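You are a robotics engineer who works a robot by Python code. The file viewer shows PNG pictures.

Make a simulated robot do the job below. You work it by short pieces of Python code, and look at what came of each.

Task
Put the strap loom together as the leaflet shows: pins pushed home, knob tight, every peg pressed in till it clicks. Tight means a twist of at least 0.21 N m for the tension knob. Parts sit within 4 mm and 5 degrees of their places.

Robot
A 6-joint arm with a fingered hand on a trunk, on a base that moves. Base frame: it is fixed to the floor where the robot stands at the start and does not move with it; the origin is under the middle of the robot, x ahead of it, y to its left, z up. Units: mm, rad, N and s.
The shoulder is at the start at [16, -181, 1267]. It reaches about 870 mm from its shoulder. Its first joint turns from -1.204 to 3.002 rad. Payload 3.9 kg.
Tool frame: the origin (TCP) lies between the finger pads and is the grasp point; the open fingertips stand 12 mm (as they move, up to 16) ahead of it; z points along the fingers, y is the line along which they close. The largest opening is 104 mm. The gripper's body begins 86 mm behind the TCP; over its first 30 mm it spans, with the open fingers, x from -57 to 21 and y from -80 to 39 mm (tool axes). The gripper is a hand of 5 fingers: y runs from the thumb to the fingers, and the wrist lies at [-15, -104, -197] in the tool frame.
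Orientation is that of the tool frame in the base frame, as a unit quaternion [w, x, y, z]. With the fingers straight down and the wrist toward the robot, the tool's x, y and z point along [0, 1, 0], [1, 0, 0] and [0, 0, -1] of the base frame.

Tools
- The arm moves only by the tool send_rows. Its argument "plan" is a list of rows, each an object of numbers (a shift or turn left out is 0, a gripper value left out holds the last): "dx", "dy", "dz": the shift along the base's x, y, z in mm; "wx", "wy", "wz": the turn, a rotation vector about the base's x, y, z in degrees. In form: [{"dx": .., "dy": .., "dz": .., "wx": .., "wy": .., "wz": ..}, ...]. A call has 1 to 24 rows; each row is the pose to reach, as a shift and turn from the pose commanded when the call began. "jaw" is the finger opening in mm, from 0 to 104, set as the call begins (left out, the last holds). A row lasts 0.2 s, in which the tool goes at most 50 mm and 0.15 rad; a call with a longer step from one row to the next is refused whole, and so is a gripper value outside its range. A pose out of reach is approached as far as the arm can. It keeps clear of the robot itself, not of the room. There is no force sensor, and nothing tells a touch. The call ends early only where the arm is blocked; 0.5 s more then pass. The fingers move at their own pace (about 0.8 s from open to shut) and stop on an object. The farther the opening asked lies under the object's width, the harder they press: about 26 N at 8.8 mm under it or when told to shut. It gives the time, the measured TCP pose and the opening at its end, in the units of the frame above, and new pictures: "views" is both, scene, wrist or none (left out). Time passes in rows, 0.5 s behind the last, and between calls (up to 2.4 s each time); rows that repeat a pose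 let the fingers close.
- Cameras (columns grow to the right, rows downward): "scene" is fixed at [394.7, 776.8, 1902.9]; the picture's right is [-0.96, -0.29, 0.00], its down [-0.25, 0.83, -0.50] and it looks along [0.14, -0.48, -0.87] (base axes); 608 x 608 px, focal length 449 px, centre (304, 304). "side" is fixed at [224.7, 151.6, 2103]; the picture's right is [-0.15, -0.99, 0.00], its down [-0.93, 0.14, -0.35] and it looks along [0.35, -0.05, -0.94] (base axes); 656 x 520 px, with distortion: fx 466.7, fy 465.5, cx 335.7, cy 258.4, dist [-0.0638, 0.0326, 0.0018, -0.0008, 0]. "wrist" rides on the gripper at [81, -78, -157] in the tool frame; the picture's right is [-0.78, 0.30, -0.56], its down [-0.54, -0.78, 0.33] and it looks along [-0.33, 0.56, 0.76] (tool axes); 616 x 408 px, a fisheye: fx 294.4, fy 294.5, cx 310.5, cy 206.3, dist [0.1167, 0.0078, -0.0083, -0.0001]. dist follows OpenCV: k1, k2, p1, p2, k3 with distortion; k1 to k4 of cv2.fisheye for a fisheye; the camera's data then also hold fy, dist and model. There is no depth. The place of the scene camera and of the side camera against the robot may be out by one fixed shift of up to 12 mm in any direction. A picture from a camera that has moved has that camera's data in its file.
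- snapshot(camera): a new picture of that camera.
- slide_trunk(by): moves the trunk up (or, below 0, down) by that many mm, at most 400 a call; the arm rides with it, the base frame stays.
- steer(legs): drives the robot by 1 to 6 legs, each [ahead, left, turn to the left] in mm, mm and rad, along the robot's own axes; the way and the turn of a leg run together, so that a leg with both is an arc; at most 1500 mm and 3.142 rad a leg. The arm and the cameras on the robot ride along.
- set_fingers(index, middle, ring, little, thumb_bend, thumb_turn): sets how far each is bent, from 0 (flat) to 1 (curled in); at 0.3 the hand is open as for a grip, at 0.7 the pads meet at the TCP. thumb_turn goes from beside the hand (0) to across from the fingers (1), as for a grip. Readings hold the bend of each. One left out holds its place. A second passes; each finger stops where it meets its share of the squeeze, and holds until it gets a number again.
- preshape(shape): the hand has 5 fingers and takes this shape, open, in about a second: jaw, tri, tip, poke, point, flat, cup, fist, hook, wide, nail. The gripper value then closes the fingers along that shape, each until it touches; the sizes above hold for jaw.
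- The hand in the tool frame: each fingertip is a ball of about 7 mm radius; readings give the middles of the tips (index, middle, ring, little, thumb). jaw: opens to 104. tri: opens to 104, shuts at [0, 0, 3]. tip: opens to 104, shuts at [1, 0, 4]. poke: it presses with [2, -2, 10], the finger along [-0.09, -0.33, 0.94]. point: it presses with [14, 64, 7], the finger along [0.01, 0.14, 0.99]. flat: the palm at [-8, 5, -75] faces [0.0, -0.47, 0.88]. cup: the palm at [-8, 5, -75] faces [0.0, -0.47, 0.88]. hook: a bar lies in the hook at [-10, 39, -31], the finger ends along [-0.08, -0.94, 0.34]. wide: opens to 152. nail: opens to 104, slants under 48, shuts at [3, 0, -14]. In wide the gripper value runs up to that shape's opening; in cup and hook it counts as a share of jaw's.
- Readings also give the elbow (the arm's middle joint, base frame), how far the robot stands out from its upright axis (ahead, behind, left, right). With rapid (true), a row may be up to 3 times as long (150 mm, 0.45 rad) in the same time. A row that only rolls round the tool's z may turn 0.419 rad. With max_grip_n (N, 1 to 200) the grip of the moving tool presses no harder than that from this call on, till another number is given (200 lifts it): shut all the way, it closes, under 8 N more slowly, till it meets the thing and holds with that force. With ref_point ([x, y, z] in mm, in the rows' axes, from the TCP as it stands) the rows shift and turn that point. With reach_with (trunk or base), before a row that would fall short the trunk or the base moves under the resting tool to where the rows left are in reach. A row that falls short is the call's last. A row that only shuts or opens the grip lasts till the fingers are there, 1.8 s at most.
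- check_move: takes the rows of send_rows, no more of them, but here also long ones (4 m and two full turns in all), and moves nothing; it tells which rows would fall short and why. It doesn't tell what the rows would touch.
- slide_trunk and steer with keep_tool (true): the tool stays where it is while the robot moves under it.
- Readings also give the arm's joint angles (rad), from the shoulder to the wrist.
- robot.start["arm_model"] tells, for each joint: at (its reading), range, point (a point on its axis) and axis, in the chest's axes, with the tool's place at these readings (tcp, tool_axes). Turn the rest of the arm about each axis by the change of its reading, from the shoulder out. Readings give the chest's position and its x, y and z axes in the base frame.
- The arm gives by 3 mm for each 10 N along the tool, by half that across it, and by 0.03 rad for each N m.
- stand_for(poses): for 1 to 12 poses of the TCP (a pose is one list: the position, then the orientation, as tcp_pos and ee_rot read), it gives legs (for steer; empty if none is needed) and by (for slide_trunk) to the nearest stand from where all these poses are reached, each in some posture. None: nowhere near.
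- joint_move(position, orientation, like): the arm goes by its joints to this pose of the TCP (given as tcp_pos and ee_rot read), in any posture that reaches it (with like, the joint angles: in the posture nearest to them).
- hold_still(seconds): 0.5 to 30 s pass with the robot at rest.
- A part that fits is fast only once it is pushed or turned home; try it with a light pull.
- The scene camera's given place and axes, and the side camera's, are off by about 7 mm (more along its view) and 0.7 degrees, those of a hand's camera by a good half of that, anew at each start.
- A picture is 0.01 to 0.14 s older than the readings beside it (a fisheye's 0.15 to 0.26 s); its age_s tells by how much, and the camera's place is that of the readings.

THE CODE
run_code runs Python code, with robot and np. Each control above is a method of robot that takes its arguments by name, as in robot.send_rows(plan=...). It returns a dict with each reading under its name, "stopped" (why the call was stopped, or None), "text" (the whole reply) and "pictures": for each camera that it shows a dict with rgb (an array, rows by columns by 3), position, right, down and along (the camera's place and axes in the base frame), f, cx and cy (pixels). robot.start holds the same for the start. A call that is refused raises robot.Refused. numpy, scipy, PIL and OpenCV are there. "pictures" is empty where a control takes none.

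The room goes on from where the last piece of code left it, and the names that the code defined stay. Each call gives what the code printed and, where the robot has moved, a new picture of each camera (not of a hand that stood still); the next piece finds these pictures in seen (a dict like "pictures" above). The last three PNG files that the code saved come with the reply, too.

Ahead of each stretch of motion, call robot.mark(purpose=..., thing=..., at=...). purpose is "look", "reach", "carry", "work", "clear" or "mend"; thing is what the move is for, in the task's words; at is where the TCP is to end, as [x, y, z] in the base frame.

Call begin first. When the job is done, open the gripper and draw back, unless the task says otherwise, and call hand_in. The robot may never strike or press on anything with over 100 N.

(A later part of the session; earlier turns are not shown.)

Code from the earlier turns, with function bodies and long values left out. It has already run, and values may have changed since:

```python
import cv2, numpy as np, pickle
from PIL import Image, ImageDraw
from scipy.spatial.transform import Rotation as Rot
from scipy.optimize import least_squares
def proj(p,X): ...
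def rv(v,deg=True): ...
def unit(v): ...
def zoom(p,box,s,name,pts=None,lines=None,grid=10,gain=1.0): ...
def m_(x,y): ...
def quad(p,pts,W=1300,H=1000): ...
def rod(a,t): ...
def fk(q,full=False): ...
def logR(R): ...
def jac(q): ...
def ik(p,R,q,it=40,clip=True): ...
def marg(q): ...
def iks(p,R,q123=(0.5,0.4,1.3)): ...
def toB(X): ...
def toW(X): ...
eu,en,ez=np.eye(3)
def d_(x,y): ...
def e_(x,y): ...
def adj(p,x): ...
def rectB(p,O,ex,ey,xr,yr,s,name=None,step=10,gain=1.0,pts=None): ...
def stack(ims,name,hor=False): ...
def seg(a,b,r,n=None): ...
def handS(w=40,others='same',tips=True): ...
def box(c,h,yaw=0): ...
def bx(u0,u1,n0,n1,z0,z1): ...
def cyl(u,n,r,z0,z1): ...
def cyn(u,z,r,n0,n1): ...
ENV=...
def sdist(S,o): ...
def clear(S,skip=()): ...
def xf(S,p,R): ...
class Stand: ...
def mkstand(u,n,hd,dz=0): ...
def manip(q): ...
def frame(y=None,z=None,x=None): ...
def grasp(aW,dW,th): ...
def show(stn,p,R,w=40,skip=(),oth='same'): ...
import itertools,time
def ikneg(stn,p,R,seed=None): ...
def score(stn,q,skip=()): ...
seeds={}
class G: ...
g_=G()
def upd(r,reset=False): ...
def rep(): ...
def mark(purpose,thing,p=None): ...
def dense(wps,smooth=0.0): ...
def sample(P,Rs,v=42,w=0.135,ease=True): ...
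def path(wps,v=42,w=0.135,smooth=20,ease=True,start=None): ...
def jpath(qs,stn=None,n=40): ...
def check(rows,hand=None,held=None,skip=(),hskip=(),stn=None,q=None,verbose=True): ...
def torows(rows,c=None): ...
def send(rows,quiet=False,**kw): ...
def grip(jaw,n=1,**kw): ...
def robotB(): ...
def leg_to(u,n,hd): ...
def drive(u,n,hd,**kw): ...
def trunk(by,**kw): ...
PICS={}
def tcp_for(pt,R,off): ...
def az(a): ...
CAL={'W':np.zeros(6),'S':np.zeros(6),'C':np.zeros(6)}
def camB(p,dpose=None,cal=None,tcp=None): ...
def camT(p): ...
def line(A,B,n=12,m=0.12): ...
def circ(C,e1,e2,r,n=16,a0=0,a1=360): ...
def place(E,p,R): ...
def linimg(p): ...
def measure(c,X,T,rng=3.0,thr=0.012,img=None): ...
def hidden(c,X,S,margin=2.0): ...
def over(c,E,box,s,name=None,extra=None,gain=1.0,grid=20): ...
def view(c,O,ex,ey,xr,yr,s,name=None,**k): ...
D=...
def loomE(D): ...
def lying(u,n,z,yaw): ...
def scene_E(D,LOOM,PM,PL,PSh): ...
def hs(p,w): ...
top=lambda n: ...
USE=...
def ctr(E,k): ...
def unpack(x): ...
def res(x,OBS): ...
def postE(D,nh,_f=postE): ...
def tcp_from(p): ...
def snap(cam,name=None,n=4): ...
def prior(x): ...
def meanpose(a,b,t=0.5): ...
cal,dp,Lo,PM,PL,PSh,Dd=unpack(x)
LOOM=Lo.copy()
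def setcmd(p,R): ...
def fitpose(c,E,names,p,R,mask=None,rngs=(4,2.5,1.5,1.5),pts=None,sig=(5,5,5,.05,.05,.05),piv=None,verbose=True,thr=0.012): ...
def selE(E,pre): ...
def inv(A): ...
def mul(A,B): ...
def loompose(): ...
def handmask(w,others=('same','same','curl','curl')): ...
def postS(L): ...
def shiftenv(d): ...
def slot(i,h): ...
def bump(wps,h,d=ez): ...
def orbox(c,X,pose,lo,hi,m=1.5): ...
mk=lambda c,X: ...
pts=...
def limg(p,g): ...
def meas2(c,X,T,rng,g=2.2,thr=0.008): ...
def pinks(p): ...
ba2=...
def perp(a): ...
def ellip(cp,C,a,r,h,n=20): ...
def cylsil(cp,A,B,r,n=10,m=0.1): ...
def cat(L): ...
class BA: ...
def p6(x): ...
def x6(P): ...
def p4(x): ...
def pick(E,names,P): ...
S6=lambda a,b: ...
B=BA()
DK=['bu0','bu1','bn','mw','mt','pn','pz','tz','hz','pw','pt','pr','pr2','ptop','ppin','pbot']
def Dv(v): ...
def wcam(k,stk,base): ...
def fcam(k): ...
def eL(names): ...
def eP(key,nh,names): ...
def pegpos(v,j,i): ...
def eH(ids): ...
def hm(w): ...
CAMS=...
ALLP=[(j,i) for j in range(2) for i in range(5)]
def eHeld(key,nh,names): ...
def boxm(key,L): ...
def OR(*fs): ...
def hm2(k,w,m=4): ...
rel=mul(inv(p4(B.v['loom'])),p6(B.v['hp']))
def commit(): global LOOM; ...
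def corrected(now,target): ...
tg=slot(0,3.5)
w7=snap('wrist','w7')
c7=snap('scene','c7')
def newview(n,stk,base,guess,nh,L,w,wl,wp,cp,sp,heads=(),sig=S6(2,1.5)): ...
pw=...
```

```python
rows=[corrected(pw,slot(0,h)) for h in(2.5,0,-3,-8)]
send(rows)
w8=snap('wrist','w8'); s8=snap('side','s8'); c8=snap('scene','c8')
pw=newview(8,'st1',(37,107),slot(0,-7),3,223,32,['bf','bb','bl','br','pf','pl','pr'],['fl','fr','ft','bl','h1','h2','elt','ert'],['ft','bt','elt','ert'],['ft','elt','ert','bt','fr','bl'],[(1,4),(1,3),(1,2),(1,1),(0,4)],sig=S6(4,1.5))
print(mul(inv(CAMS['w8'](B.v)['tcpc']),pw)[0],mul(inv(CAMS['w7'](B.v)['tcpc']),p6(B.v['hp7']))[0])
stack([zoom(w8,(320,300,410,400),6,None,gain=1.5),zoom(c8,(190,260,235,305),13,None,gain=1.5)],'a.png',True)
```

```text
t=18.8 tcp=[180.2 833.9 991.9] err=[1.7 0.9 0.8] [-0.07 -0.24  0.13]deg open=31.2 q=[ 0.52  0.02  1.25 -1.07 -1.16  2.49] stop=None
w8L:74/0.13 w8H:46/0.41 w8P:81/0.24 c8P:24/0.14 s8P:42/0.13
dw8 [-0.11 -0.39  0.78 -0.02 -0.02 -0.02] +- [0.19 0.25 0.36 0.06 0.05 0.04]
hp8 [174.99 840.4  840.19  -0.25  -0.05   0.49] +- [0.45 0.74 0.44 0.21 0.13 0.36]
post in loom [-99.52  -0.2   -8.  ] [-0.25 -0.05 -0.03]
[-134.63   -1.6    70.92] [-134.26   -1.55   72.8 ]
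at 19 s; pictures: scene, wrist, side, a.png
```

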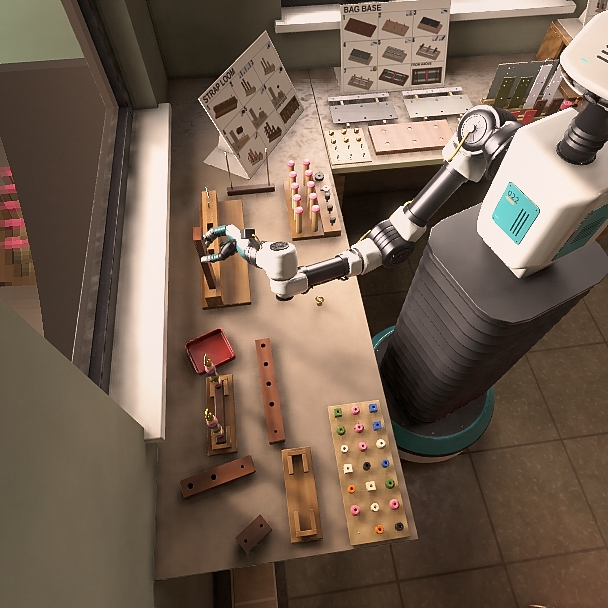

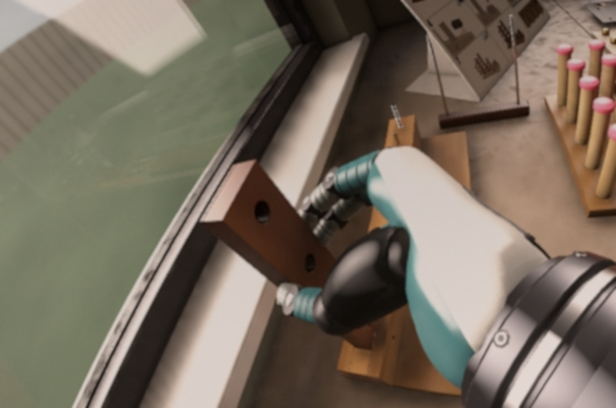

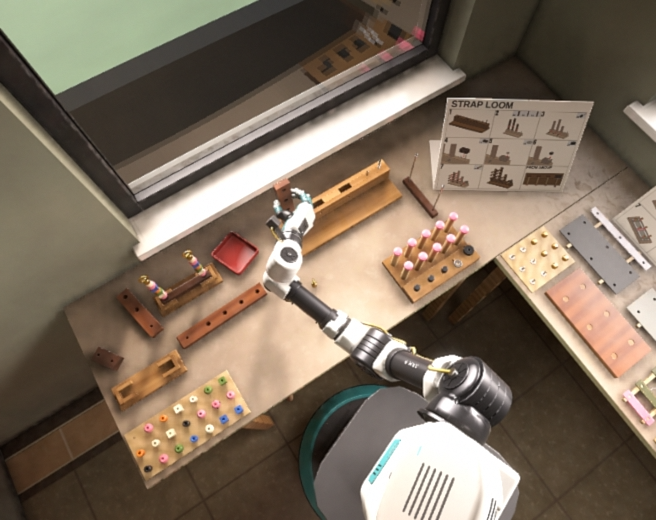

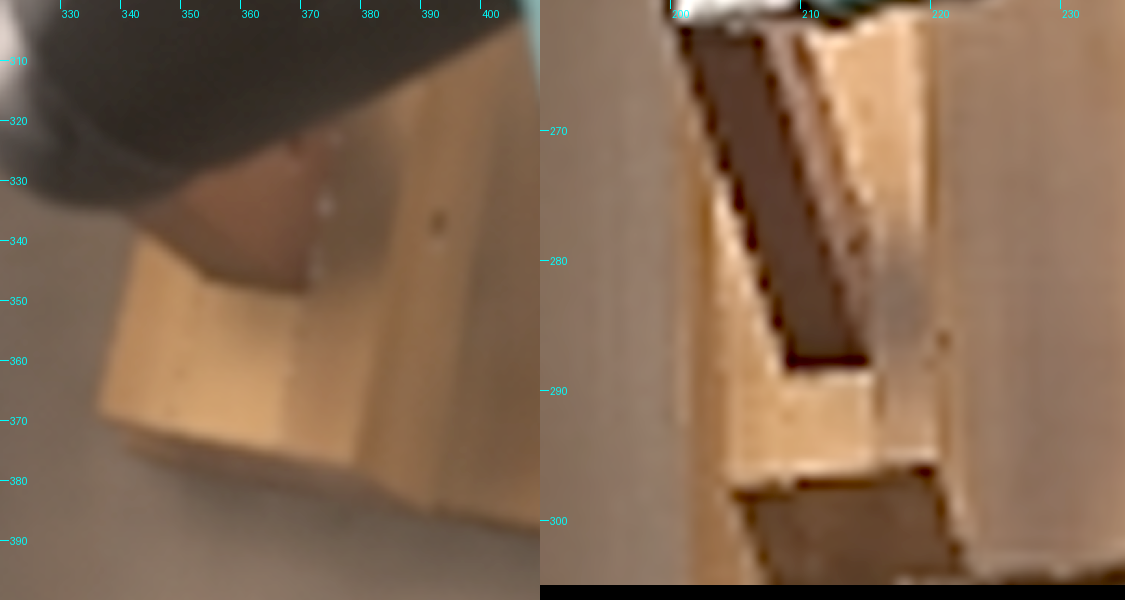

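```python
p0,R0=g_.cmd
mark('work','middle-length post',p0+[0,0,-42])
send([(p0+[0,0,-h],R0) for h in(8,18,28,36,40,42)])
w9=snap('wrist','w9'); s9=snap('side','s9'); c9=snap('scene','c9')
pw=newview(9,'st1',(37,107),slot(0,-48),3,223,32,['bf','bb','bl','br','pf','pl','pr'],['fl','fr','ft','bl','h1','h2','elt','ert'],['ft','bt','elt','ert'],['ft','elt','ert','bt','fr','bl'],[(1,4),(1,3),(1,2),(1,1),(0,4)],sig=S6(4,1.5))
print(mul(inv(CAMS['w9'](B.v)['tcpc']),pw)[0])
```

```text
t=20.2 tcp=[178.5 832.5 951.2] err=[ 0.1 -0.6  2.1] [ 0.25 -0.25  0.05]deg open=31.2 q=[ 0.49  0.02  1.15 -1.13 -1.1   2.62] stop=None
w9L:94/0.19 w9H:48/0.53 w9P:75/0.23 c9P:21/0.21 s9P:42/0.20
dw9 [ 0.08  0.44  0.21 -0.09 -0.08 -0.07] +- [0.19 0.24 0.36 0.06 0.05 0.04]
hp9 [174.92 840.61 799.21   0.06   0.1    0.43] +- [0.54 0.75 0.43 0.21 0.16 0.36]
post in loom [-99.58   0.01 -48.98] [ 0.07  0.1  -0.09]
[-134.48   -2.2    71.48]
at 20 s; pictures: scene, wrist, side
```

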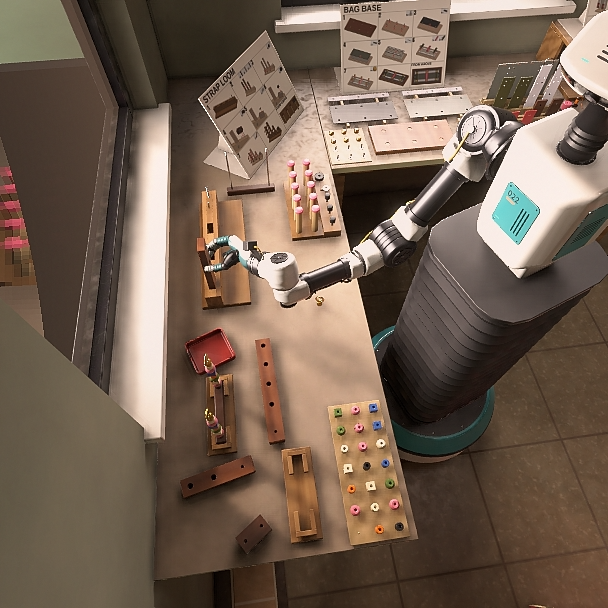

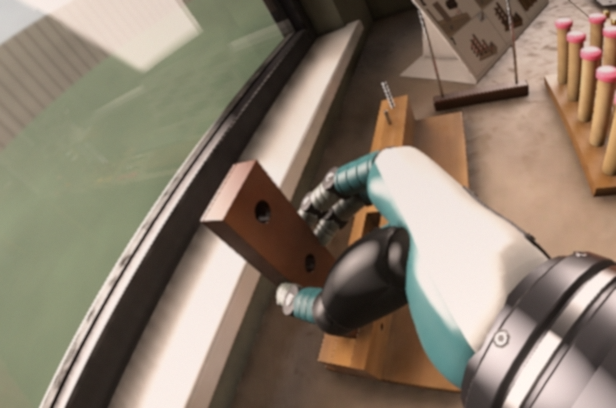

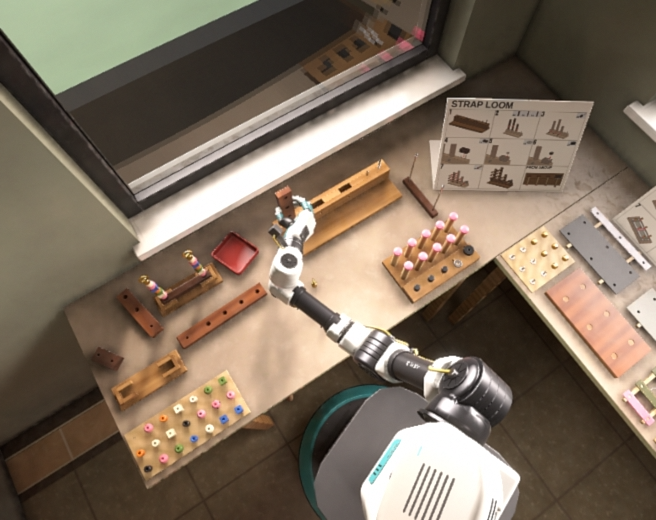

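```python
p0,R0=g_.cmd
send([(p0+[0,0,-3],R0)])
w10=snap('wrist','w10'); s10=snap('side','s10'); c10=snap('scene','c10')
pw=newview(10,'st1',(37,107),slot(0,-50),3,223,32,['bf','bb','bl','br','pf','pl','pr'],['fl','fr','ft','bl','h1','h2','elt','ert'],['ft','bt','elt','ert'],['ft','elt','ert','bt','fr','bl'],[(1,4),(1,3),(1,2),(1,1),(0,4)],sig=S6(4,1.5))
print(mul(inv(CAMS['w10'](B.v)['tcpc']),pw)[0])
for a,b in(('c9','c10'),('s9','s10')):
    d=np.abs(PICS[a]['rgb'].astype(float)-PICS[b]['rgb']).mean(2)*4
    zoom(np.dstack([np.clip(d,0,255).astype(np.uint8)]*3),(180,220,270,310) if a[0]=='c' else (255,170,345,260),6,a[0]+'.png')
stack([Image.open('c.png'),Image.open('s.png')],'a.png',True)
import os; os.remove('c.png'); os.remove('s.png')
```

```text
t=20.6 tcp=[178.9 832.6 950.7] err=[ 0.5 -0.4  4.6] [ 0.31 -0.42  0.07]deg open=31.2 q=[ 0.49  0.02  1.14 -1.13 -1.09  2.63] stop=None
w10L:94/0.16 w10H:48/0.60 w10P:76/0.17 c10P:21/0.10 s10P:42/0.26
dw10 [-0.36 -0.19 -0.02 -0.18  0.06 -0.08] +- [0.17 0.24 0.34 0.06 0.05 0.04]
hp10 [174.59 840.81 798.77   0.13   0.18   0.14] +- [0.49 0.7  0.42 0.21 0.15 0.36]
post in loom [-99.9    0.22 -49.42] [ 0.13  0.18 -0.37]
[-134.34   -2.24   71.88]
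at 21 s; pictures: scene, wrist, side, a.png
```

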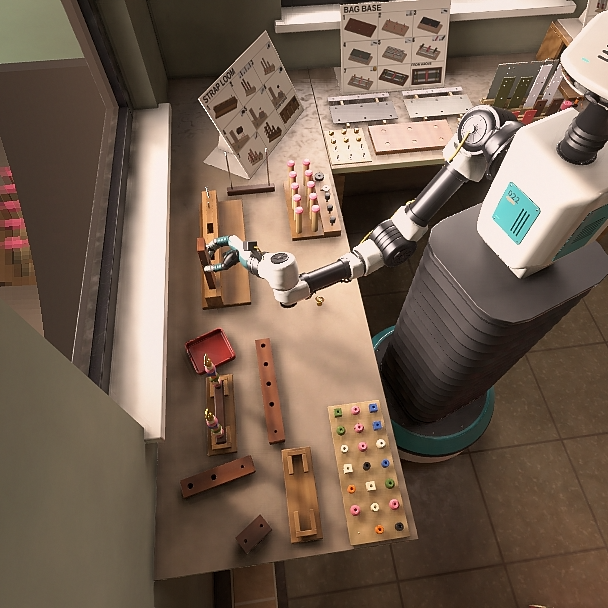

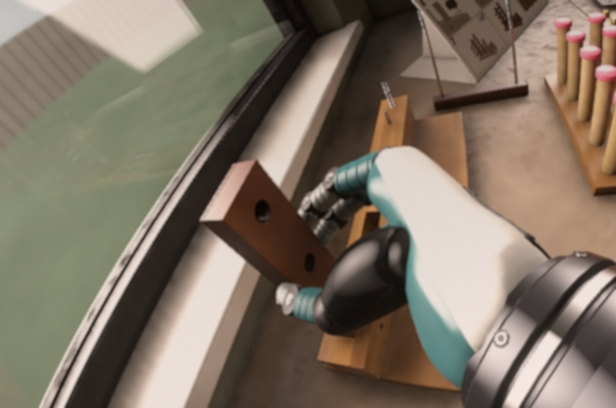

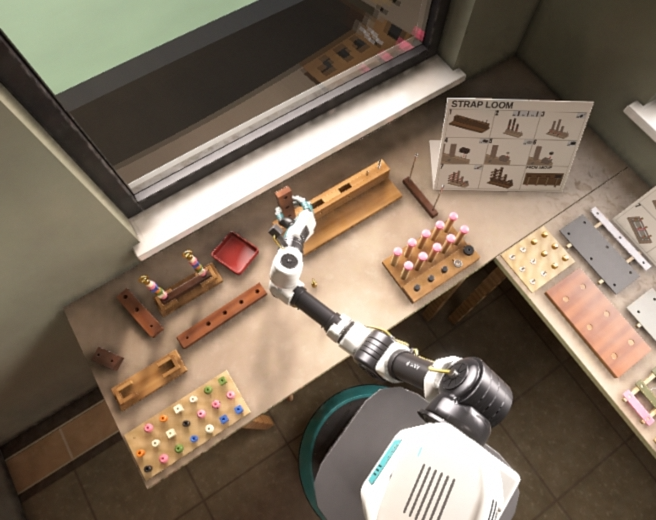

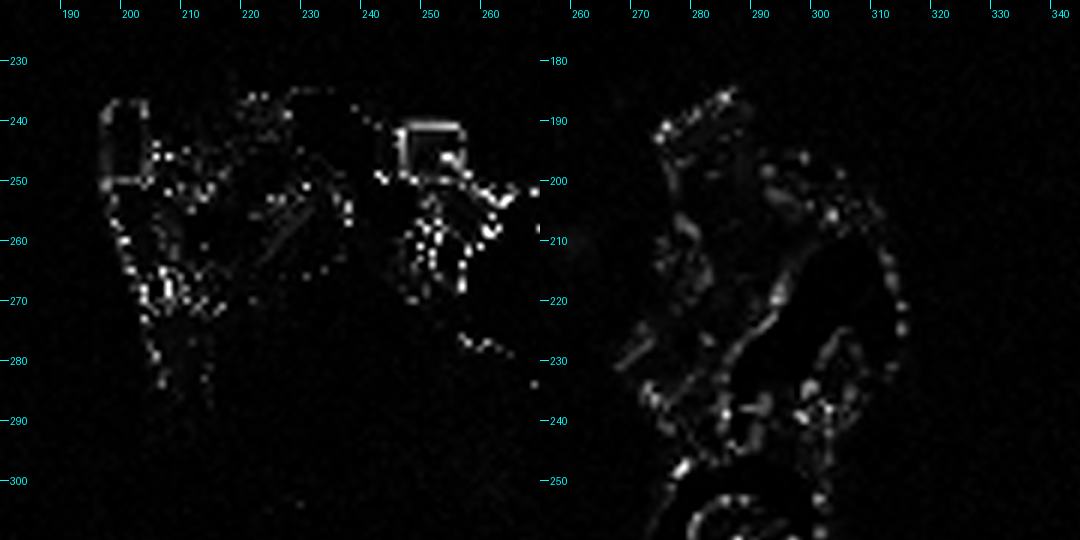

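```python
def setpost(i,L,key):
    P=slot(i,-50); ENV[key]=box(P[0]+[0,0,L/2],[20,9,L/2],LOOM[3])
setpost(0,223,'upM')
ZT=LOOM[2]+D['tz']; PL=B.v['PL']; PSh=B.v['PS']; print(ZT,PL,PSh)
def post_poses(P_,th,g,i):
    a=az(P_[2]); Rp=grasp(a,-ez,th); t=np.radians(th)
    d=np.array([-np.sign(th)*np.cos(t),0,abs(np.sin(t))]); low=max(d@[9.3,0,3.6],d@[-7.8,0,3.8])
    pp=np.r_[P_[:2],ZT+7.6+low]-a*g; inh=mul(inv((pp,Rp)),lying(P_[0],P_[1],ZT+9,P_[2]))
    return (pp,Rp),inh,mul(slot(i,20),inv(inh)),mul(slot(i,-50),inv(inh))
def search(PS,grid,top=8,skip=()):
    out=[]
    for s_ in grid:
        stn=mkstand(*s_); sc=[]
        for k,(p,R) in PS.items():
            q=ikneg(stn,p,R,seeds.get(k))
            if q is None: sc=[-1]; break
            seeds[k]=q; sc.append(score(stn,q,skip))
        out.append((min(sc),s_,sc))
    out.sort(key=lambda t:-t[0])
    for o in out[:top]: print(round(o[0],2),o[1],np.array(o[2]))
    return out
for th in(75,90):
    pk,inh,hv,ins=post_poses(PL,th,150,1); print(th,clear(xf(handmask(55)[:-3],*pk),('postL','table')),clear(xf(handmask(55),*ins)))
    o=search({'Lp':pk,'Lu':(pk[0]+[0,0,90],pk[1]),'Lh':hv,'Li':ins},itertools.product((-250,-170,-90,0),(120,),(0,15,30,45),(-100,-50,0)),5)
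```

```text
780.9896224066313 [-269.23  705.03  182.8 ] [-311.41  767.96  282.96]
75 (38.6, 'bstand', 54) (32.6, 'upM', 56)
0.7 (-170, 120, 15, -100) [1.13 1.08 0.76 0.7 ]
0.53 (-90, 120, 15, 0) [0.62 0.53 0.95 0.74]
0.52 (-170, 120, 15, -50) [1.13 1.13 0.74 0.52]
0.48 (-90, 120, 15, -50) [0.57 0.48 0.97 0.93]
0.45 (-90, 120, 15, -100) [0.52 0.45 1.   0.96]
90 (38.9, 'bstand', 54) (33.1, 'upM', 42)
0.07 (-90, 120, 15, -100) [0.21 0.12 0.65 0.07]
-1 (-250, 120, 0, -100) [-1]
-1 (-250, 120, 0, -50) [-1]
-1 (-250, 120, 0, 0) [-1]
-1 (-250, 120, 15, -100) [-1]
at 21 s; pictures: none, as the robot has not moved
```

```python
for th,g in((75,150),(68,150),(68,135)):
    pk,inh,hv,ins=post_poses(PL,th,g,1); print(th,g)
    o=search({'Lp':pk,'Lu':(pk[0]+[0,0,60],pk[1]),'Lh':hv,'Li':ins},itertools.product((-160,-130,-100,-70),(125,),(12,18,24),(-60,0)),4)
stn=mkstand(*o[0][1]); print([ikneg(stn,*P_) for P_ in(pk,hv,ins)])
```

```text
75 150
0.79 (-130, 125, 18, -60) [0.99 0.98 0.79 0.81]
0.73 (-100, 125, 18, -60) [0.77 0.73 0.79 0.99]
0.67 (-160, 125, 12, -60) [0.86 0.83 0.84 0.67]
0.63 (-160, 125, 18, -60) [1.23 1.25 0.73 0.63]
68 150
0.89 (-100, 125, 18, 0) [0.97 0.94 0.97 0.89]
0.83 (-100, 125, 18, -60) [0.94 0.92 0.83 0.97]
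0.78 (-130, 125, 18, -60) [1.18 1.18 0.78 0.86]
0.78 (-130, 125, 12, -60) [0.82 0.78 0.96 0.88]
68 135
0.83 (-100, 125, 18, 0) [0.87 0.83 0.96 0.86]
0.81 (-130, 125, 18, -60) [1.06 1.05 0.81 0.85]
0.79 (-100, 125, 18, -60) [0.83 0.79 0.87 0.96]
0.69 (-130, 125, 18, 0) [1.07 1.06 0.86 0.69]
[array([ 0.27, -0.1 ,  1.44,  0.05, -1.01,  0.38]), array([ 0.24,  1.09,  1.24,  2.05, -0.78, -2.42]), array([ 0.31,  0.95,  1.04,  2.04, -0.85, -2.62])]
at 21 s; pictures: none, as the robot has not moved
```

```python
thL,gL=70,150
pk,inhL,hv,ins=post_poses(PL,thL,gL,1)
new=mkstand(-105,122,18,0)
qpre=ikneg(new,pk[0]+[0,0,75],pk[1]); print(qpre, g_.stn.fk(qpre)[0])
p0,R0=g_.cmd; p0=p0+[0,0,4]
back=(p0+[0,-55,15],R0); qa=g_.stn.ik(*back,g_.q)[0]
rows=[(p0,R0)]+path([back]+jpath([qa,qpre]),start=(p0,R0),smooth=12)
c=check(rows[2:],handmask(58))
# the sweep while driving
u0,n0,h0=robotB()
print([clear(xf(handmask(58),*mkstand(u0+(-105-u0)*t,n0+(122-n0)*t,h0+(18-h0)*t).fk(qpre)))[:2] for t in np.linspace(0,1,6)])
if c['e']<1 and c['hand'][0]>8:
    mark('clear','middle-length post',back[0])
    send(rows[:1],jaw=58,quiet=True)
    mark('reach','long post',pk[0])
    send(rows[1:]); w11=snap('wrist','w11')
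    drive(-105,122,18); w12=snap('wrist','w12'); s12=snap('side','s12'); c12=snap('scene','c12')
```

```text
[ 0.31 -0.07  1.64  0.04 -1.26  0.38] [  2.93 682.04 844.71]
rows=16 ikerr=0.0 marg=0.33 sv=-101..-84 dq=0.28 arm=(105.5, 'ring2', 0) hand=(29.8, 'postL', 91, 15) held=(1000000000.0,) qend=[ 0.31 -0.07  1.64  0.04 -1.26  0.38]
[(56.3, 'postL'), (56.3, 'postL'), (56.3, 'postL'), (56.6, 'postL'), (57.1, 'postL'), (57.6, 'bead1')]
t=26.1 tcp=[  3.3 682.9 844.4] err=[ 0.3  0.8 -0.3] [0.05 0.08 0.13]deg open=58.4 q=[ 0.31 -0.08  1.65  0.04 -1.26  0.38] stop=None
t=28.1 tcp=[-115.2  698.4  845.6] err=[0. 0. 0.] [0. 0. 0.]deg open=58.4 q=[ 0.31 -0.08  1.65  0.04 -1.26  0.38] stop=None
robot [-100.7  124.9   18. ]
at 28 s; pictures: scene, wrist, side
```

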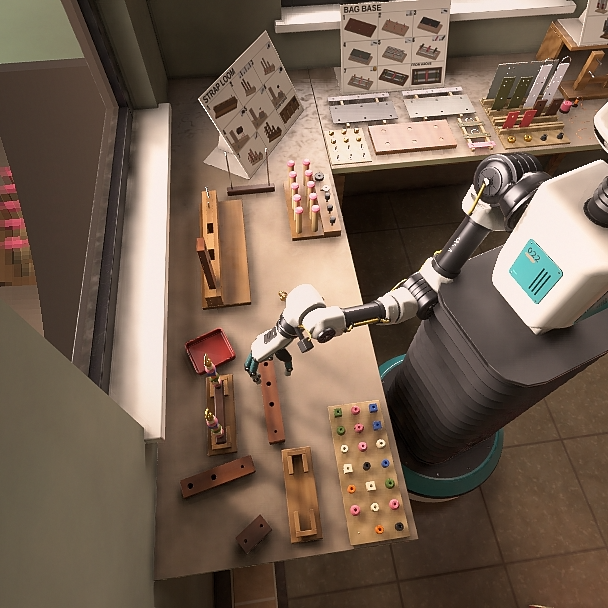

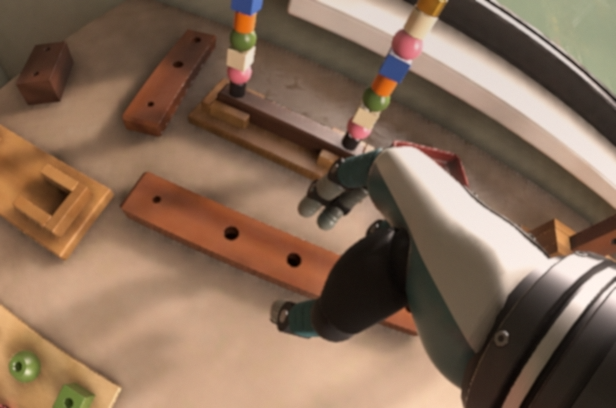

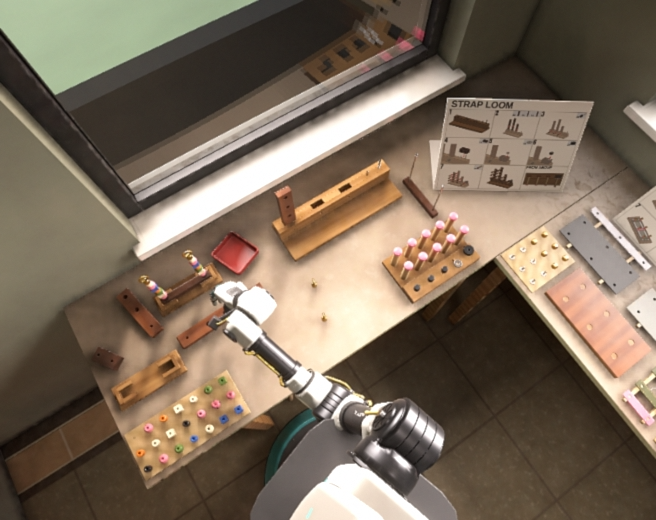

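```python
print(g_.r['chest position'],g_.r['chest axes'],g_.r['trunk travel left (down, up)'])
B.par('st2',np.zeros(4),[2,2,.5,.1]); CAMS['w12']=wcam('w12','st2',robotB()[:2]); CAMS['w11']=wcam('w11','st1',(37,107))
B.add('w12p',CAMS['w12'],lambda v,c:np.array([eP('PL',4,[k])(v,c)[0].mean(0) for k in('pin','h0','h1')]+[eP('PS',2,[k])(v,c)[0].mean(0) for k in('pin','h0')]),pts=np.array([(157,199.5),(231.7,233.5),(294,260.3),(151,103.7),(178.5,64.5)]),w=0.5)
B.solve(['st2','dw12'],only=['w12p'],rngs=(1,))
B.add('w12G',CAMS['w12'],eP('PL',4,['fl','fr','fb','br','pin','h0','h1']),hm(58))
B.add('w12S',CAMS['w12'],eP('PS',2,['fl','fr','fb','bb','pin','h0']),hm(58))
B.solve(['st2','dw12'],only=['w12p','w12G','w12S']); B.pr('st2','dw12')
B.draw(['w12G','w12S'],(0,10,430,350),2.8,'a.png',gain=1.2)
zoom(w12,(5,25,95,115),9,'b.png',gain=1.6)
print(CAMS['w12'](B.v)['tcpc'][0],g_.cmd[0])
```

```text
[54.1, 128.1, 1267.8] [[0.7387, 0.6737, -0.0223], [-0.6738, 0.7389, 0.0017], [0.0176, 0.0137, 0.9998]] [-370.0, 87.0]
w12p:10/0.28
w12p:10/0.56 w12G:116/0.11 w12S:74/0.19
st2 [-2.82  2.52 -0.38  0.04] +- [0.92 0.67 0.42 0.07]
dw12 [-0.35  0.31 -0.75  0.   -0.03 -0.03] +- [0.67 0.66 0.47 0.08 0.08 0.07]
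[-119.08  700.63  844.48] [-115.22  698.39  845.6 ]
at 28 s; pictures: a.png, b.png
```

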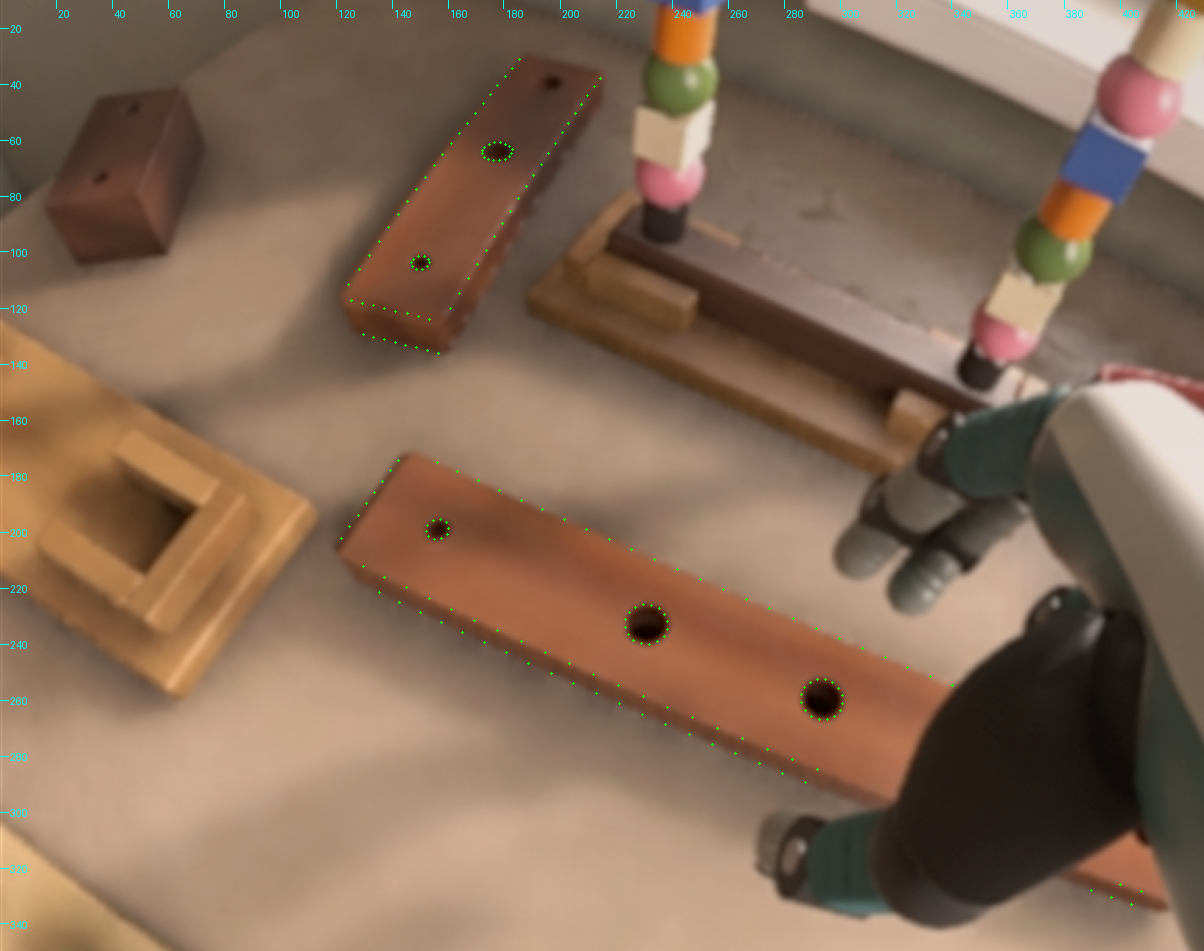

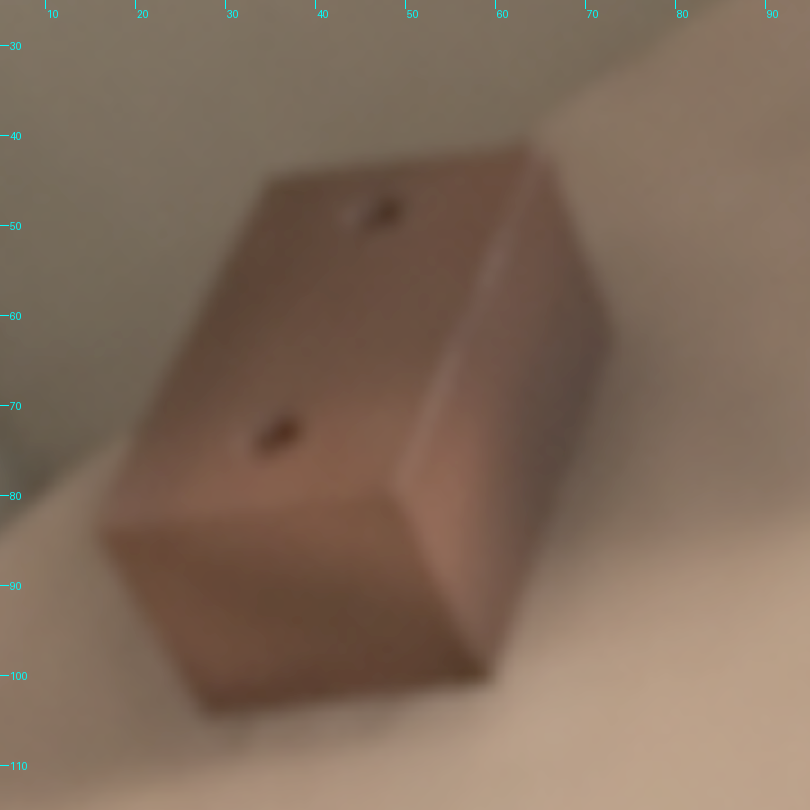

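```python
s=open('col.py').read().replace("Rr@rod(en,-0.0225)","Rr@rod(en,0.0225)").replace("1265.4+dz","1266.8+dz"); open('col.py','w').write(s)
def mkstand(u,n,hd,dz=0):
    Rr=rod(ez,np.radians(90+hd)); return Stand(np.array([u,n,0])+Rr@np.array([-22,-6,1266.8+dz]),Rr@rod(en,0.0225))
print(mkstand(*robotB()).fk(g_.q)[0],g_.stn.fk(g_.q)[0],g_.p)
setcmd(*CAMS['w12'](B.v)['tcpc'])
pk,inhL,hv,ins=post_poses(PL,thL,gL,1); pk=(pk[0]+pk[1]@[0,1.0,0],pk[1])
rows=path([(pk[0]+[0,0,22],pk[1]),pk],v=22,smooth=6); check(rows,handmask(58)[:-3],skip=('postL',))
send(rows)
EG=postE(D,4); PLp=lying(PL[0],PL[1],ZT+9,PL[2]); w13=snap('wrist','w13')
inh=fitpose(camT(w13),EG,['fl','fr','fb','br','pin','h0','h1'],*mul(inv(g_.cmd),PLp),mask=handmask(58))
print('tips in post frame',(w13['tips']-inh[0])@inh[1])
```

```text
[-111.18  699.59  847.89] [-117.65  695.78  848.74] [-115.22  698.39  845.6 ]
rows=4 ikerr=0.0 marg=0.33 sv=-101..-95 dq=0.08 arm=(119.6, 'table', 3) hand=(4.0, 'table', 60, 3) held=(1000000000.0,) qend=[ 0.31 -0.06  1.45  0.06 -1.03  0.37]
t=29.4 tcp=[-117.5  710.5  795.4] err=[ 1.9 -2.8  0.6] [ 0.08 -0.14  0.3 ]deg open=58.3 q=[ 0.3  -0.06  1.48  0.06 -1.04  0.36] stop=None
fit n=118/155 med=0.16px d=[-0.2  0.8  1. ] [-0.6   0.29 -0.16] sd=[0.2  0.21 0.49] [0.36 0.28 0.18]
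tips in post frame [[-35.76  -4.37 140.12]
 [-35.71   1.14 157.59]
 [  6.11 -49.47 192.59]
 [  8.07 -51.64 205.26]
 [ 36.24  -3.98 148.8 ]]
at 29 s; pictures: scene, wrist, side
```

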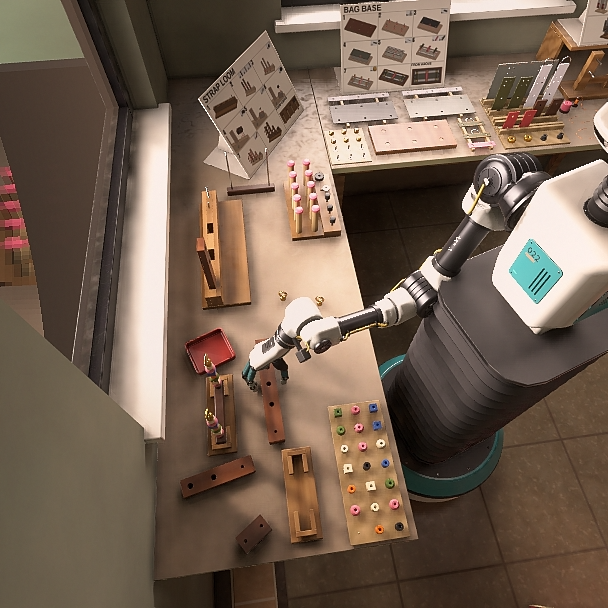

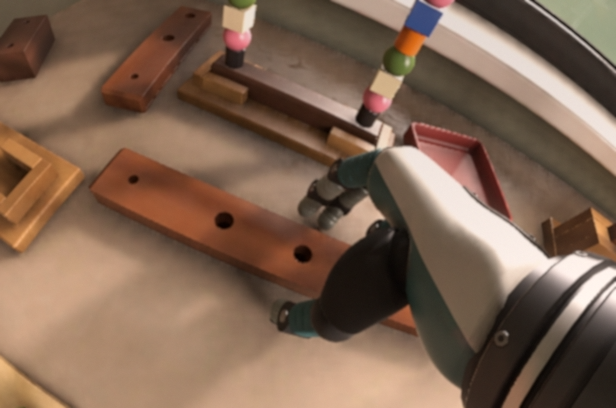

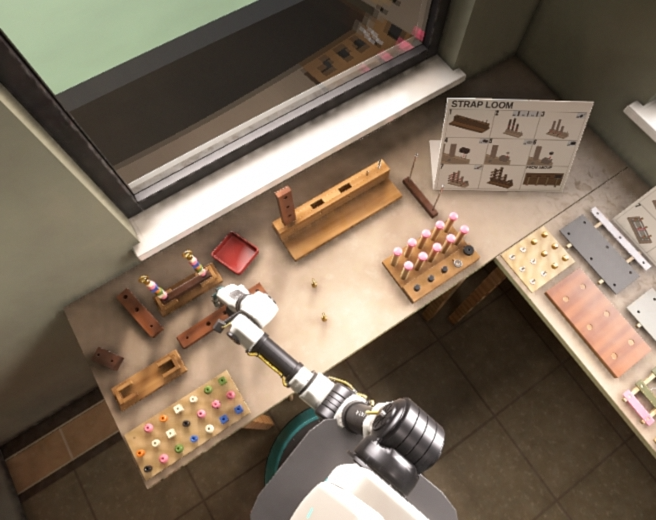

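```python
grip(0); ENV.pop('postL')
held=xf(postS(278),*inh); hand=handmask(36)
hov=mul(slot(1,14),inv(inh)); p0,R0=g_.cmd
up=(p0+[0,-5,60],R0); front=(hov[0]+[0,-70,25],hov[1])
qa=g_.stn.ik(*up,g_.q)[0]; qb=ikneg(g_.stn,*front); print(qa,qb)
for h,dn in((0,0),(40,0),(40,-50),(70,-50)):
    wp=bump(bump(jpath([qa,qb]),h),dn,en)
    rows=path([up]+wp+[(hov[0]+[0,-8,22],hov[1]),hov],v=40,w=0.135,smooth=14)
    c=check(rows[2:-1],hand,held)
for i in range(0,len(rows),3): print(i,rows[i][0],mul(rows[i],inh)[0],clear(xf(held,*rows[i]))[:2])
```

```text
t=31.2 tcp=[-118.1  710.5  795.3] err=[ 1.4 -2.8  0.5] [ 0.08 -0.14  0.3 ]deg open=31.0 q=[ 0.3  -0.06  1.48  0.05 -1.04  0.36] stop=None
[ 0.33 -0.07  1.63  0.04 -1.22  0.38] None
Traceback (most recent call last):
  File "code36", line 8, in <module>
    wp=bump(bump(jpath([qa,qb]),h),dn,en)
                 ~~~~~^^^^^^^^^
TypeError: unsupported operand type(s) for -: 'NoneType' and 'float'
at 31 s; pictures: scene, wrist, side
```

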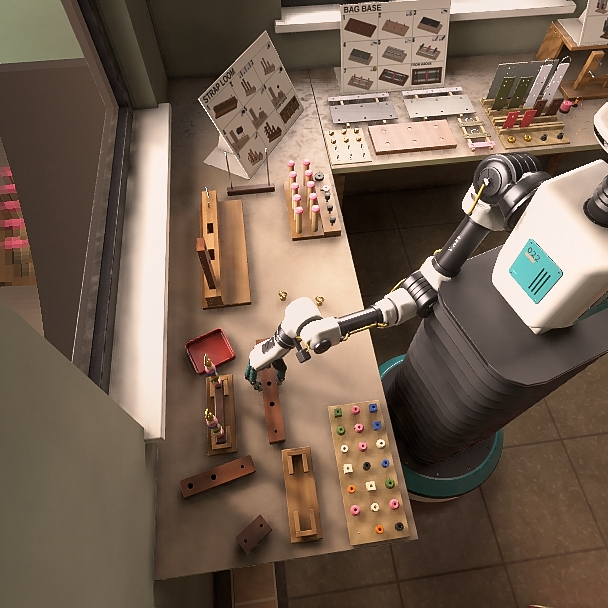

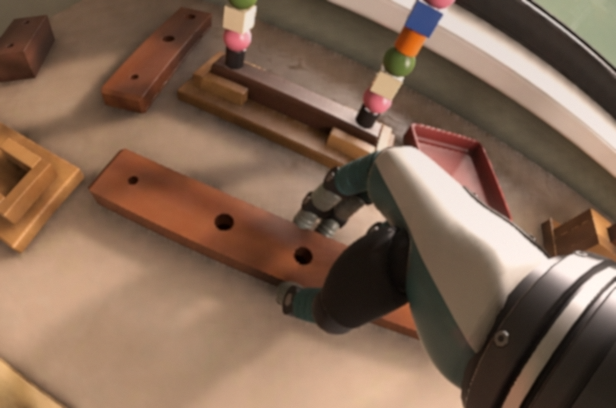

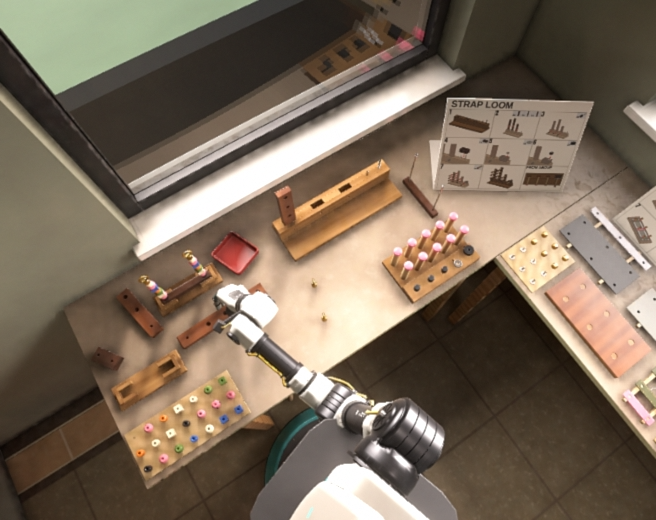

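```python
def ikneg(stn,p,R,seed=None):
    sd=([seed] if seed is not None else [])+[np.array([0.4,c,1.3,a,-1.0,b]) for a,b,c in((0,0,.3),(-1.4,2.4,0.1),(2.0,-2.4,1.0),(1.0,-1.2,0.6),(-0.7,1.2,0.3),(-2.2,2.6,0.3))]
    for s in sd:
        q,e=stn.ik(p,R,s,it=40)
        if e<0.1 and manip(q)<0: return q
    return None
print(g_.stn.iks(*hov),g_.stn.iks(*front),g_.stn.iks(*mul(slot(1,-50),inv(inh))))
qb=ikneg(g_.stn,*front); print(qb)
if qb is not None:
  for h,dn in((0,0),(40,0),(40,-50),(70,-50)):
    wp=bump(bump(jpath([qa,qb]),h),dn,en)
    rows=path([up]+wp+[(hov[0]+[0,-8,22],hov[1]),hov],v=40,w=0.135,smooth=14)
    c=check(rows[2:-1],hand,held)
```

```text
[array([ 0.34,  0.95,  0.85, -0.92,  0.92,  0.25]), array([ 0.26,  1.12,  1.24,  2.12, -0.74, -2.48])] [] [array([ 0.4 ,  0.84,  0.65, -0.92,  0.98,  0.06]), array([ 0.32,  0.99,  1.07,  2.11, -0.81, -2.66])]
None
at 31 s; pictures: none, as the robot has not moved
```

```python
pl=r'''
def envpack(skip=()):
    Bx=[o for k,o in ENV.items() if k not in skip and not isinstance(o[0],str)]; Cy=[o for k,o in ENV.items() if k not in skip and isinstance(o[0],str)]
    return (np.array([o[0] for o in Bx]),np.array([o[1] for o in Bx]),np.array([o[2] for o in Bx]),np.array([o[1] for o in Cy]),np.array([o[2] for o in Cy]),np.array([o[3] for o in Cy]),np.array([o[0]=='z' for o in Cy]))
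def fastclear(S,EP):
    c,h,y,cc,cr,ch,cz=EP; d=S[:,None,:3]-c[None]; co,si=np.cos(y),np.sin(y)
    d=np.abs(np.stack([d[...,0]*co+d[...,1]*si,-d[...,0]*si+d[...,1]*co,d[...,2]],-1))-h
    a=(np.sqrt((np.maximum(d,0)**2).sum(-1))+np.minimum(d.max(-1),0)).min(1)
    d=S[:,None,:3]-cc[None]; ax=np.where(cz,d[...,2],d[...,1]); e=np.abs(ax)-ch; b=np.sqrt(np.maximum((d**2).sum(-1)-ax**2,0))-cr
    b=(np.hypot(np.maximum(e,0),np.maximum(b,0))+np.minimum(np.maximum(e,b),0)).min(1)
    return (np.minimum(a,b)-S[:,3]).min()
def bez(qa,qb,x,ts):
    c1=qa+(qb-qa)/3+x[:6]; c2=qa+2*(qb-qa)/3+x[6:]
    return [(1-t)**3*qa+3*t*(1-t)**2*c1+3*t*t*(1-t)*c2+t**3*qb for t in ts]
def jplan(qa,qb,hand,held=None,want=25,stn=None,skip=(),n=15,svmin=35,x0=None):
    stn=stn or g_.stn; EP=envpack(skip); S=hand[::2] if held is None else np.vstack([hand[::2],held]); S=np.vstack([S,hand[-3:]]); ts=np.linspace(0,1,n+2); sgn=np.sign(manip(qa))
    def cl(q): return min(fastclear(xf(S,*stn.fk(q)),EP),fastclear(stn.arm(q)[::2],EP)-10)
    ca,cb=cl(qa),cl(qb); need=np.minimum(want,np.minimum(ca+ts*150,cb+(1-ts)*150)); sa=min(svmin,abs(manip(qa)),abs(manip(qb))); ma=min(0.2,marg(qa),marg(qb))
    def f(x):
        Q=bez(qa,qb,x,ts); P=[stn.fk(q) for q in Q]; r=list(x*1.0)
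        for i in range(1,n+1):
            r+=[max(0,need[i]-cl(Q[i]))*0.25,max(0,sa-sgn*manip(Q[i]))*0.15,max(0,ma-marg(Q[i]))*20]
        for a,b in zip(P[:-1],P[1:]): r+=[np.linalg.norm(b[0]-a[0])/80,np.linalg.norm(logR(b[1]@a[1].T))*3]
        return np.array(r)
    o=least_squares(f,np.zeros(12) if x0 is None else x0,diff_step=None,max_nfev=14,x_scale=0.2)
    return [stn.fk(q) for q in bez(qa,qb,o.x,np.linspace(0,1,61)[1:])]
'''
open('pl.py','w').write(pl); exec(pl)
hov2=mul(slot(1,40),inv(inh)); qb=ikneg(g_.stn,*hov2); print(qb,manip(qb))
t0=time.time(); wp=jplan(qa,qb,hand,held,want=30); print(time.time()-t0)
rows=path([up]+wp+[hov],v=40,w=0.135,smooth=14)
c=check(rows[2:-1],hand,held)
for i in range(0,len(rows),2): print(i,rows[i][0],mul(rows[i],inh)[0],clear(xf(held,*rows[i]))[:2],clear(xf(hand,*rows[i]))[:2])
```

```text
[ 0.25  1.17  1.29  2.13 -0.72 -2.41] -50.850556095796684
4.498908996582031
rows=17 ikerr=0.0 marg=0.41 sv=-100..-52 dq=0.17 arm=(113.0, 'ring1', 6) hand=(0.3, 'upM', 91, 13) held=(-30.4, 'table', 6) qend=[ 0.25  1.15  1.29  2.11 -0.73 -2.39]
0 [-119.45  711.45  817.57] [-269.45  704.05  812.36] (18.9, 'table') (22.0, 'table')
2 [-99.7  713.65 842.6 ] [-246.38  684.19  828.54] (36.5, 'table') (48.7, 'table')
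4 [-64.13 722.96 828.01] [-198.98  663.47  798.73] (6.9, 'table') (34.5, 'table')
6 [-22.31 734.35 820.53] [-138.94  652.12  773.47] (-18.0, 'table') (25.5, 'table')
8 [ 24.95 748.39 822.99] [-69.96 653.66 755.18] (-30.4, 'table') (18.9, 'tray')
10 [ 76.02 765.21 838.21] [  3.17 670.32 747.28] (-30.1, 'table') (30.1, 'tray')
12 [128.63 784.11 868.14] [ 75.91 701.83 754.  ] (-29.3, 'table') (24.1, 'upM')
14 [180.36 803.49 912.73] [145.54 744.72 778.89] (-18.6, 'upM') (3.7, 'upM')
16 [228.28 820.91 968.85] [210.16 792.26 822.46] (10.2, 'beam') (2.5, 'upM')
18 [ 270.6   834.47 1028.62] [269.24 837.54 878.4 ] (28.3, 'beam') (37.2, 'upM')
at 31 s; pictures: none, as the robot has not moved
```

```python
ENV['table']=bx(-520,1300,421,1000,400,781)
pl+=r'''
def via0(qa,qb,d,stn=None):
    stn=stn or g_.stn; qm=(qa+qb)/2; p,R=stn.fk(qm); q,e=stn.ik(p+np.array(d,float),R,qm); return np.tile((q-qm)/0.75,2)
'''
open('pl.py','w').write(pl); exec(pl)
wp=jplan(qa,qb,hand,held,want=30,x0=via0(qa,qb,[20,-50,120]))
rows=path([up]+wp+[hov],v=40,w=0.135,smooth=14)
c=check(rows[2:-1],hand,held)
for i in range(0,len(rows),2): print(i,rows[i][0],mul(rows[i],inh)[0],clear(xf(held,*rows[i]))[:2],clear(xf(hand,*rows[i]))[:2])
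```

```text
rows=18 ikerr=0.0 marg=0.45 sv=-97..-41 dq=0.24 arm=(141.7, 'table', 0) hand=(26.5, 'upM', 91, 15) held=(28.5, 'ring1', 11) qend=[ 0.25  1.16  1.29  2.12 -0.73 -2.41]
0 [-119.45  711.42  817.97] [-269.44  704.02  812.77] (19.3, 'table') (22.5, 'table')
2 [-91.21 715.16 875.82] [-239.31  690.43  870.11] (67.0, 'tray') (66.4, 'bead1')
4 [-47.16 716.2  905.32] [-186.62  663.59  886.27] (92.4, 'table') (85.9, 'bead1')
6 [ -6.83 709.98 926.38] [-129.84  633.89  885.66] (74.3, 'upM') (115.7, 'bead1')
8 [ 32.88 702.93 940.82] [-65.94 609.55 876.84] (55.0, 'upM') (116.3, 'ring1')
10 [ 75.68 700.95 952.92] [  7.16 597.91 867.68] (38.6, 'upM') (110.2, 'upM')
12 [124.15 711.21 968.56] [ 88.11 609.28 864.2 ] (28.6, 'upM') (86.6, 'upM')
14 [175.24 740.07 992.15] [164.61 655.39 868.47] (34.1, 'ring1') (61.1, 'upM')
16 [ 219.52  779.43 1017.42] [218.88 726.73 876.7 ] (32.7, 'upM') (35.7, 'upM')
18 [ 256.46  817.06 1034.6 ] [256.67 802.33 885.06] (37.6, 'beam') (33.2, 'upM')
20 [ 274.27  835.53 1012.33] [274.5  841.49 862.19] (12.2, 'beam') (37.7, 'upM')
at 31 s; pictures: none, as the robot has not moved
```

```python
mark('carry','long post',hov[0])
send(rows)
w14=snap('wrist','w14'); s14=snap('side','s14'); c14=snap('scene','c14')
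CAMS['w14']=wcam('w14','st2',(-100.7,124.9)); cw=CAMS['w14'](B.v)
pw=mul(cw['tcpc'],inh); print(mul(inv(loompose()),pw)[0])
over(cw,{**{'P'+k:v for k,v in place(EG,*pw).items()},**place(loomE(D),*loompose())},(0,0,440,408),2.8,'a.png',gain=1.3);
```

```text
t=36.5 tcp=[ 276.7  834.8 1012.7] err=[ 2.4 -0.8  0.4] [-0.09  0.16  0.06]deg open=31.0 q=[ 0.22  1.15  1.28  2.16 -0.71 -2.47] stop=None
[-0.41  1.56 13.98]
at 37 s; pictures: scene, wrist, side, a.png
```

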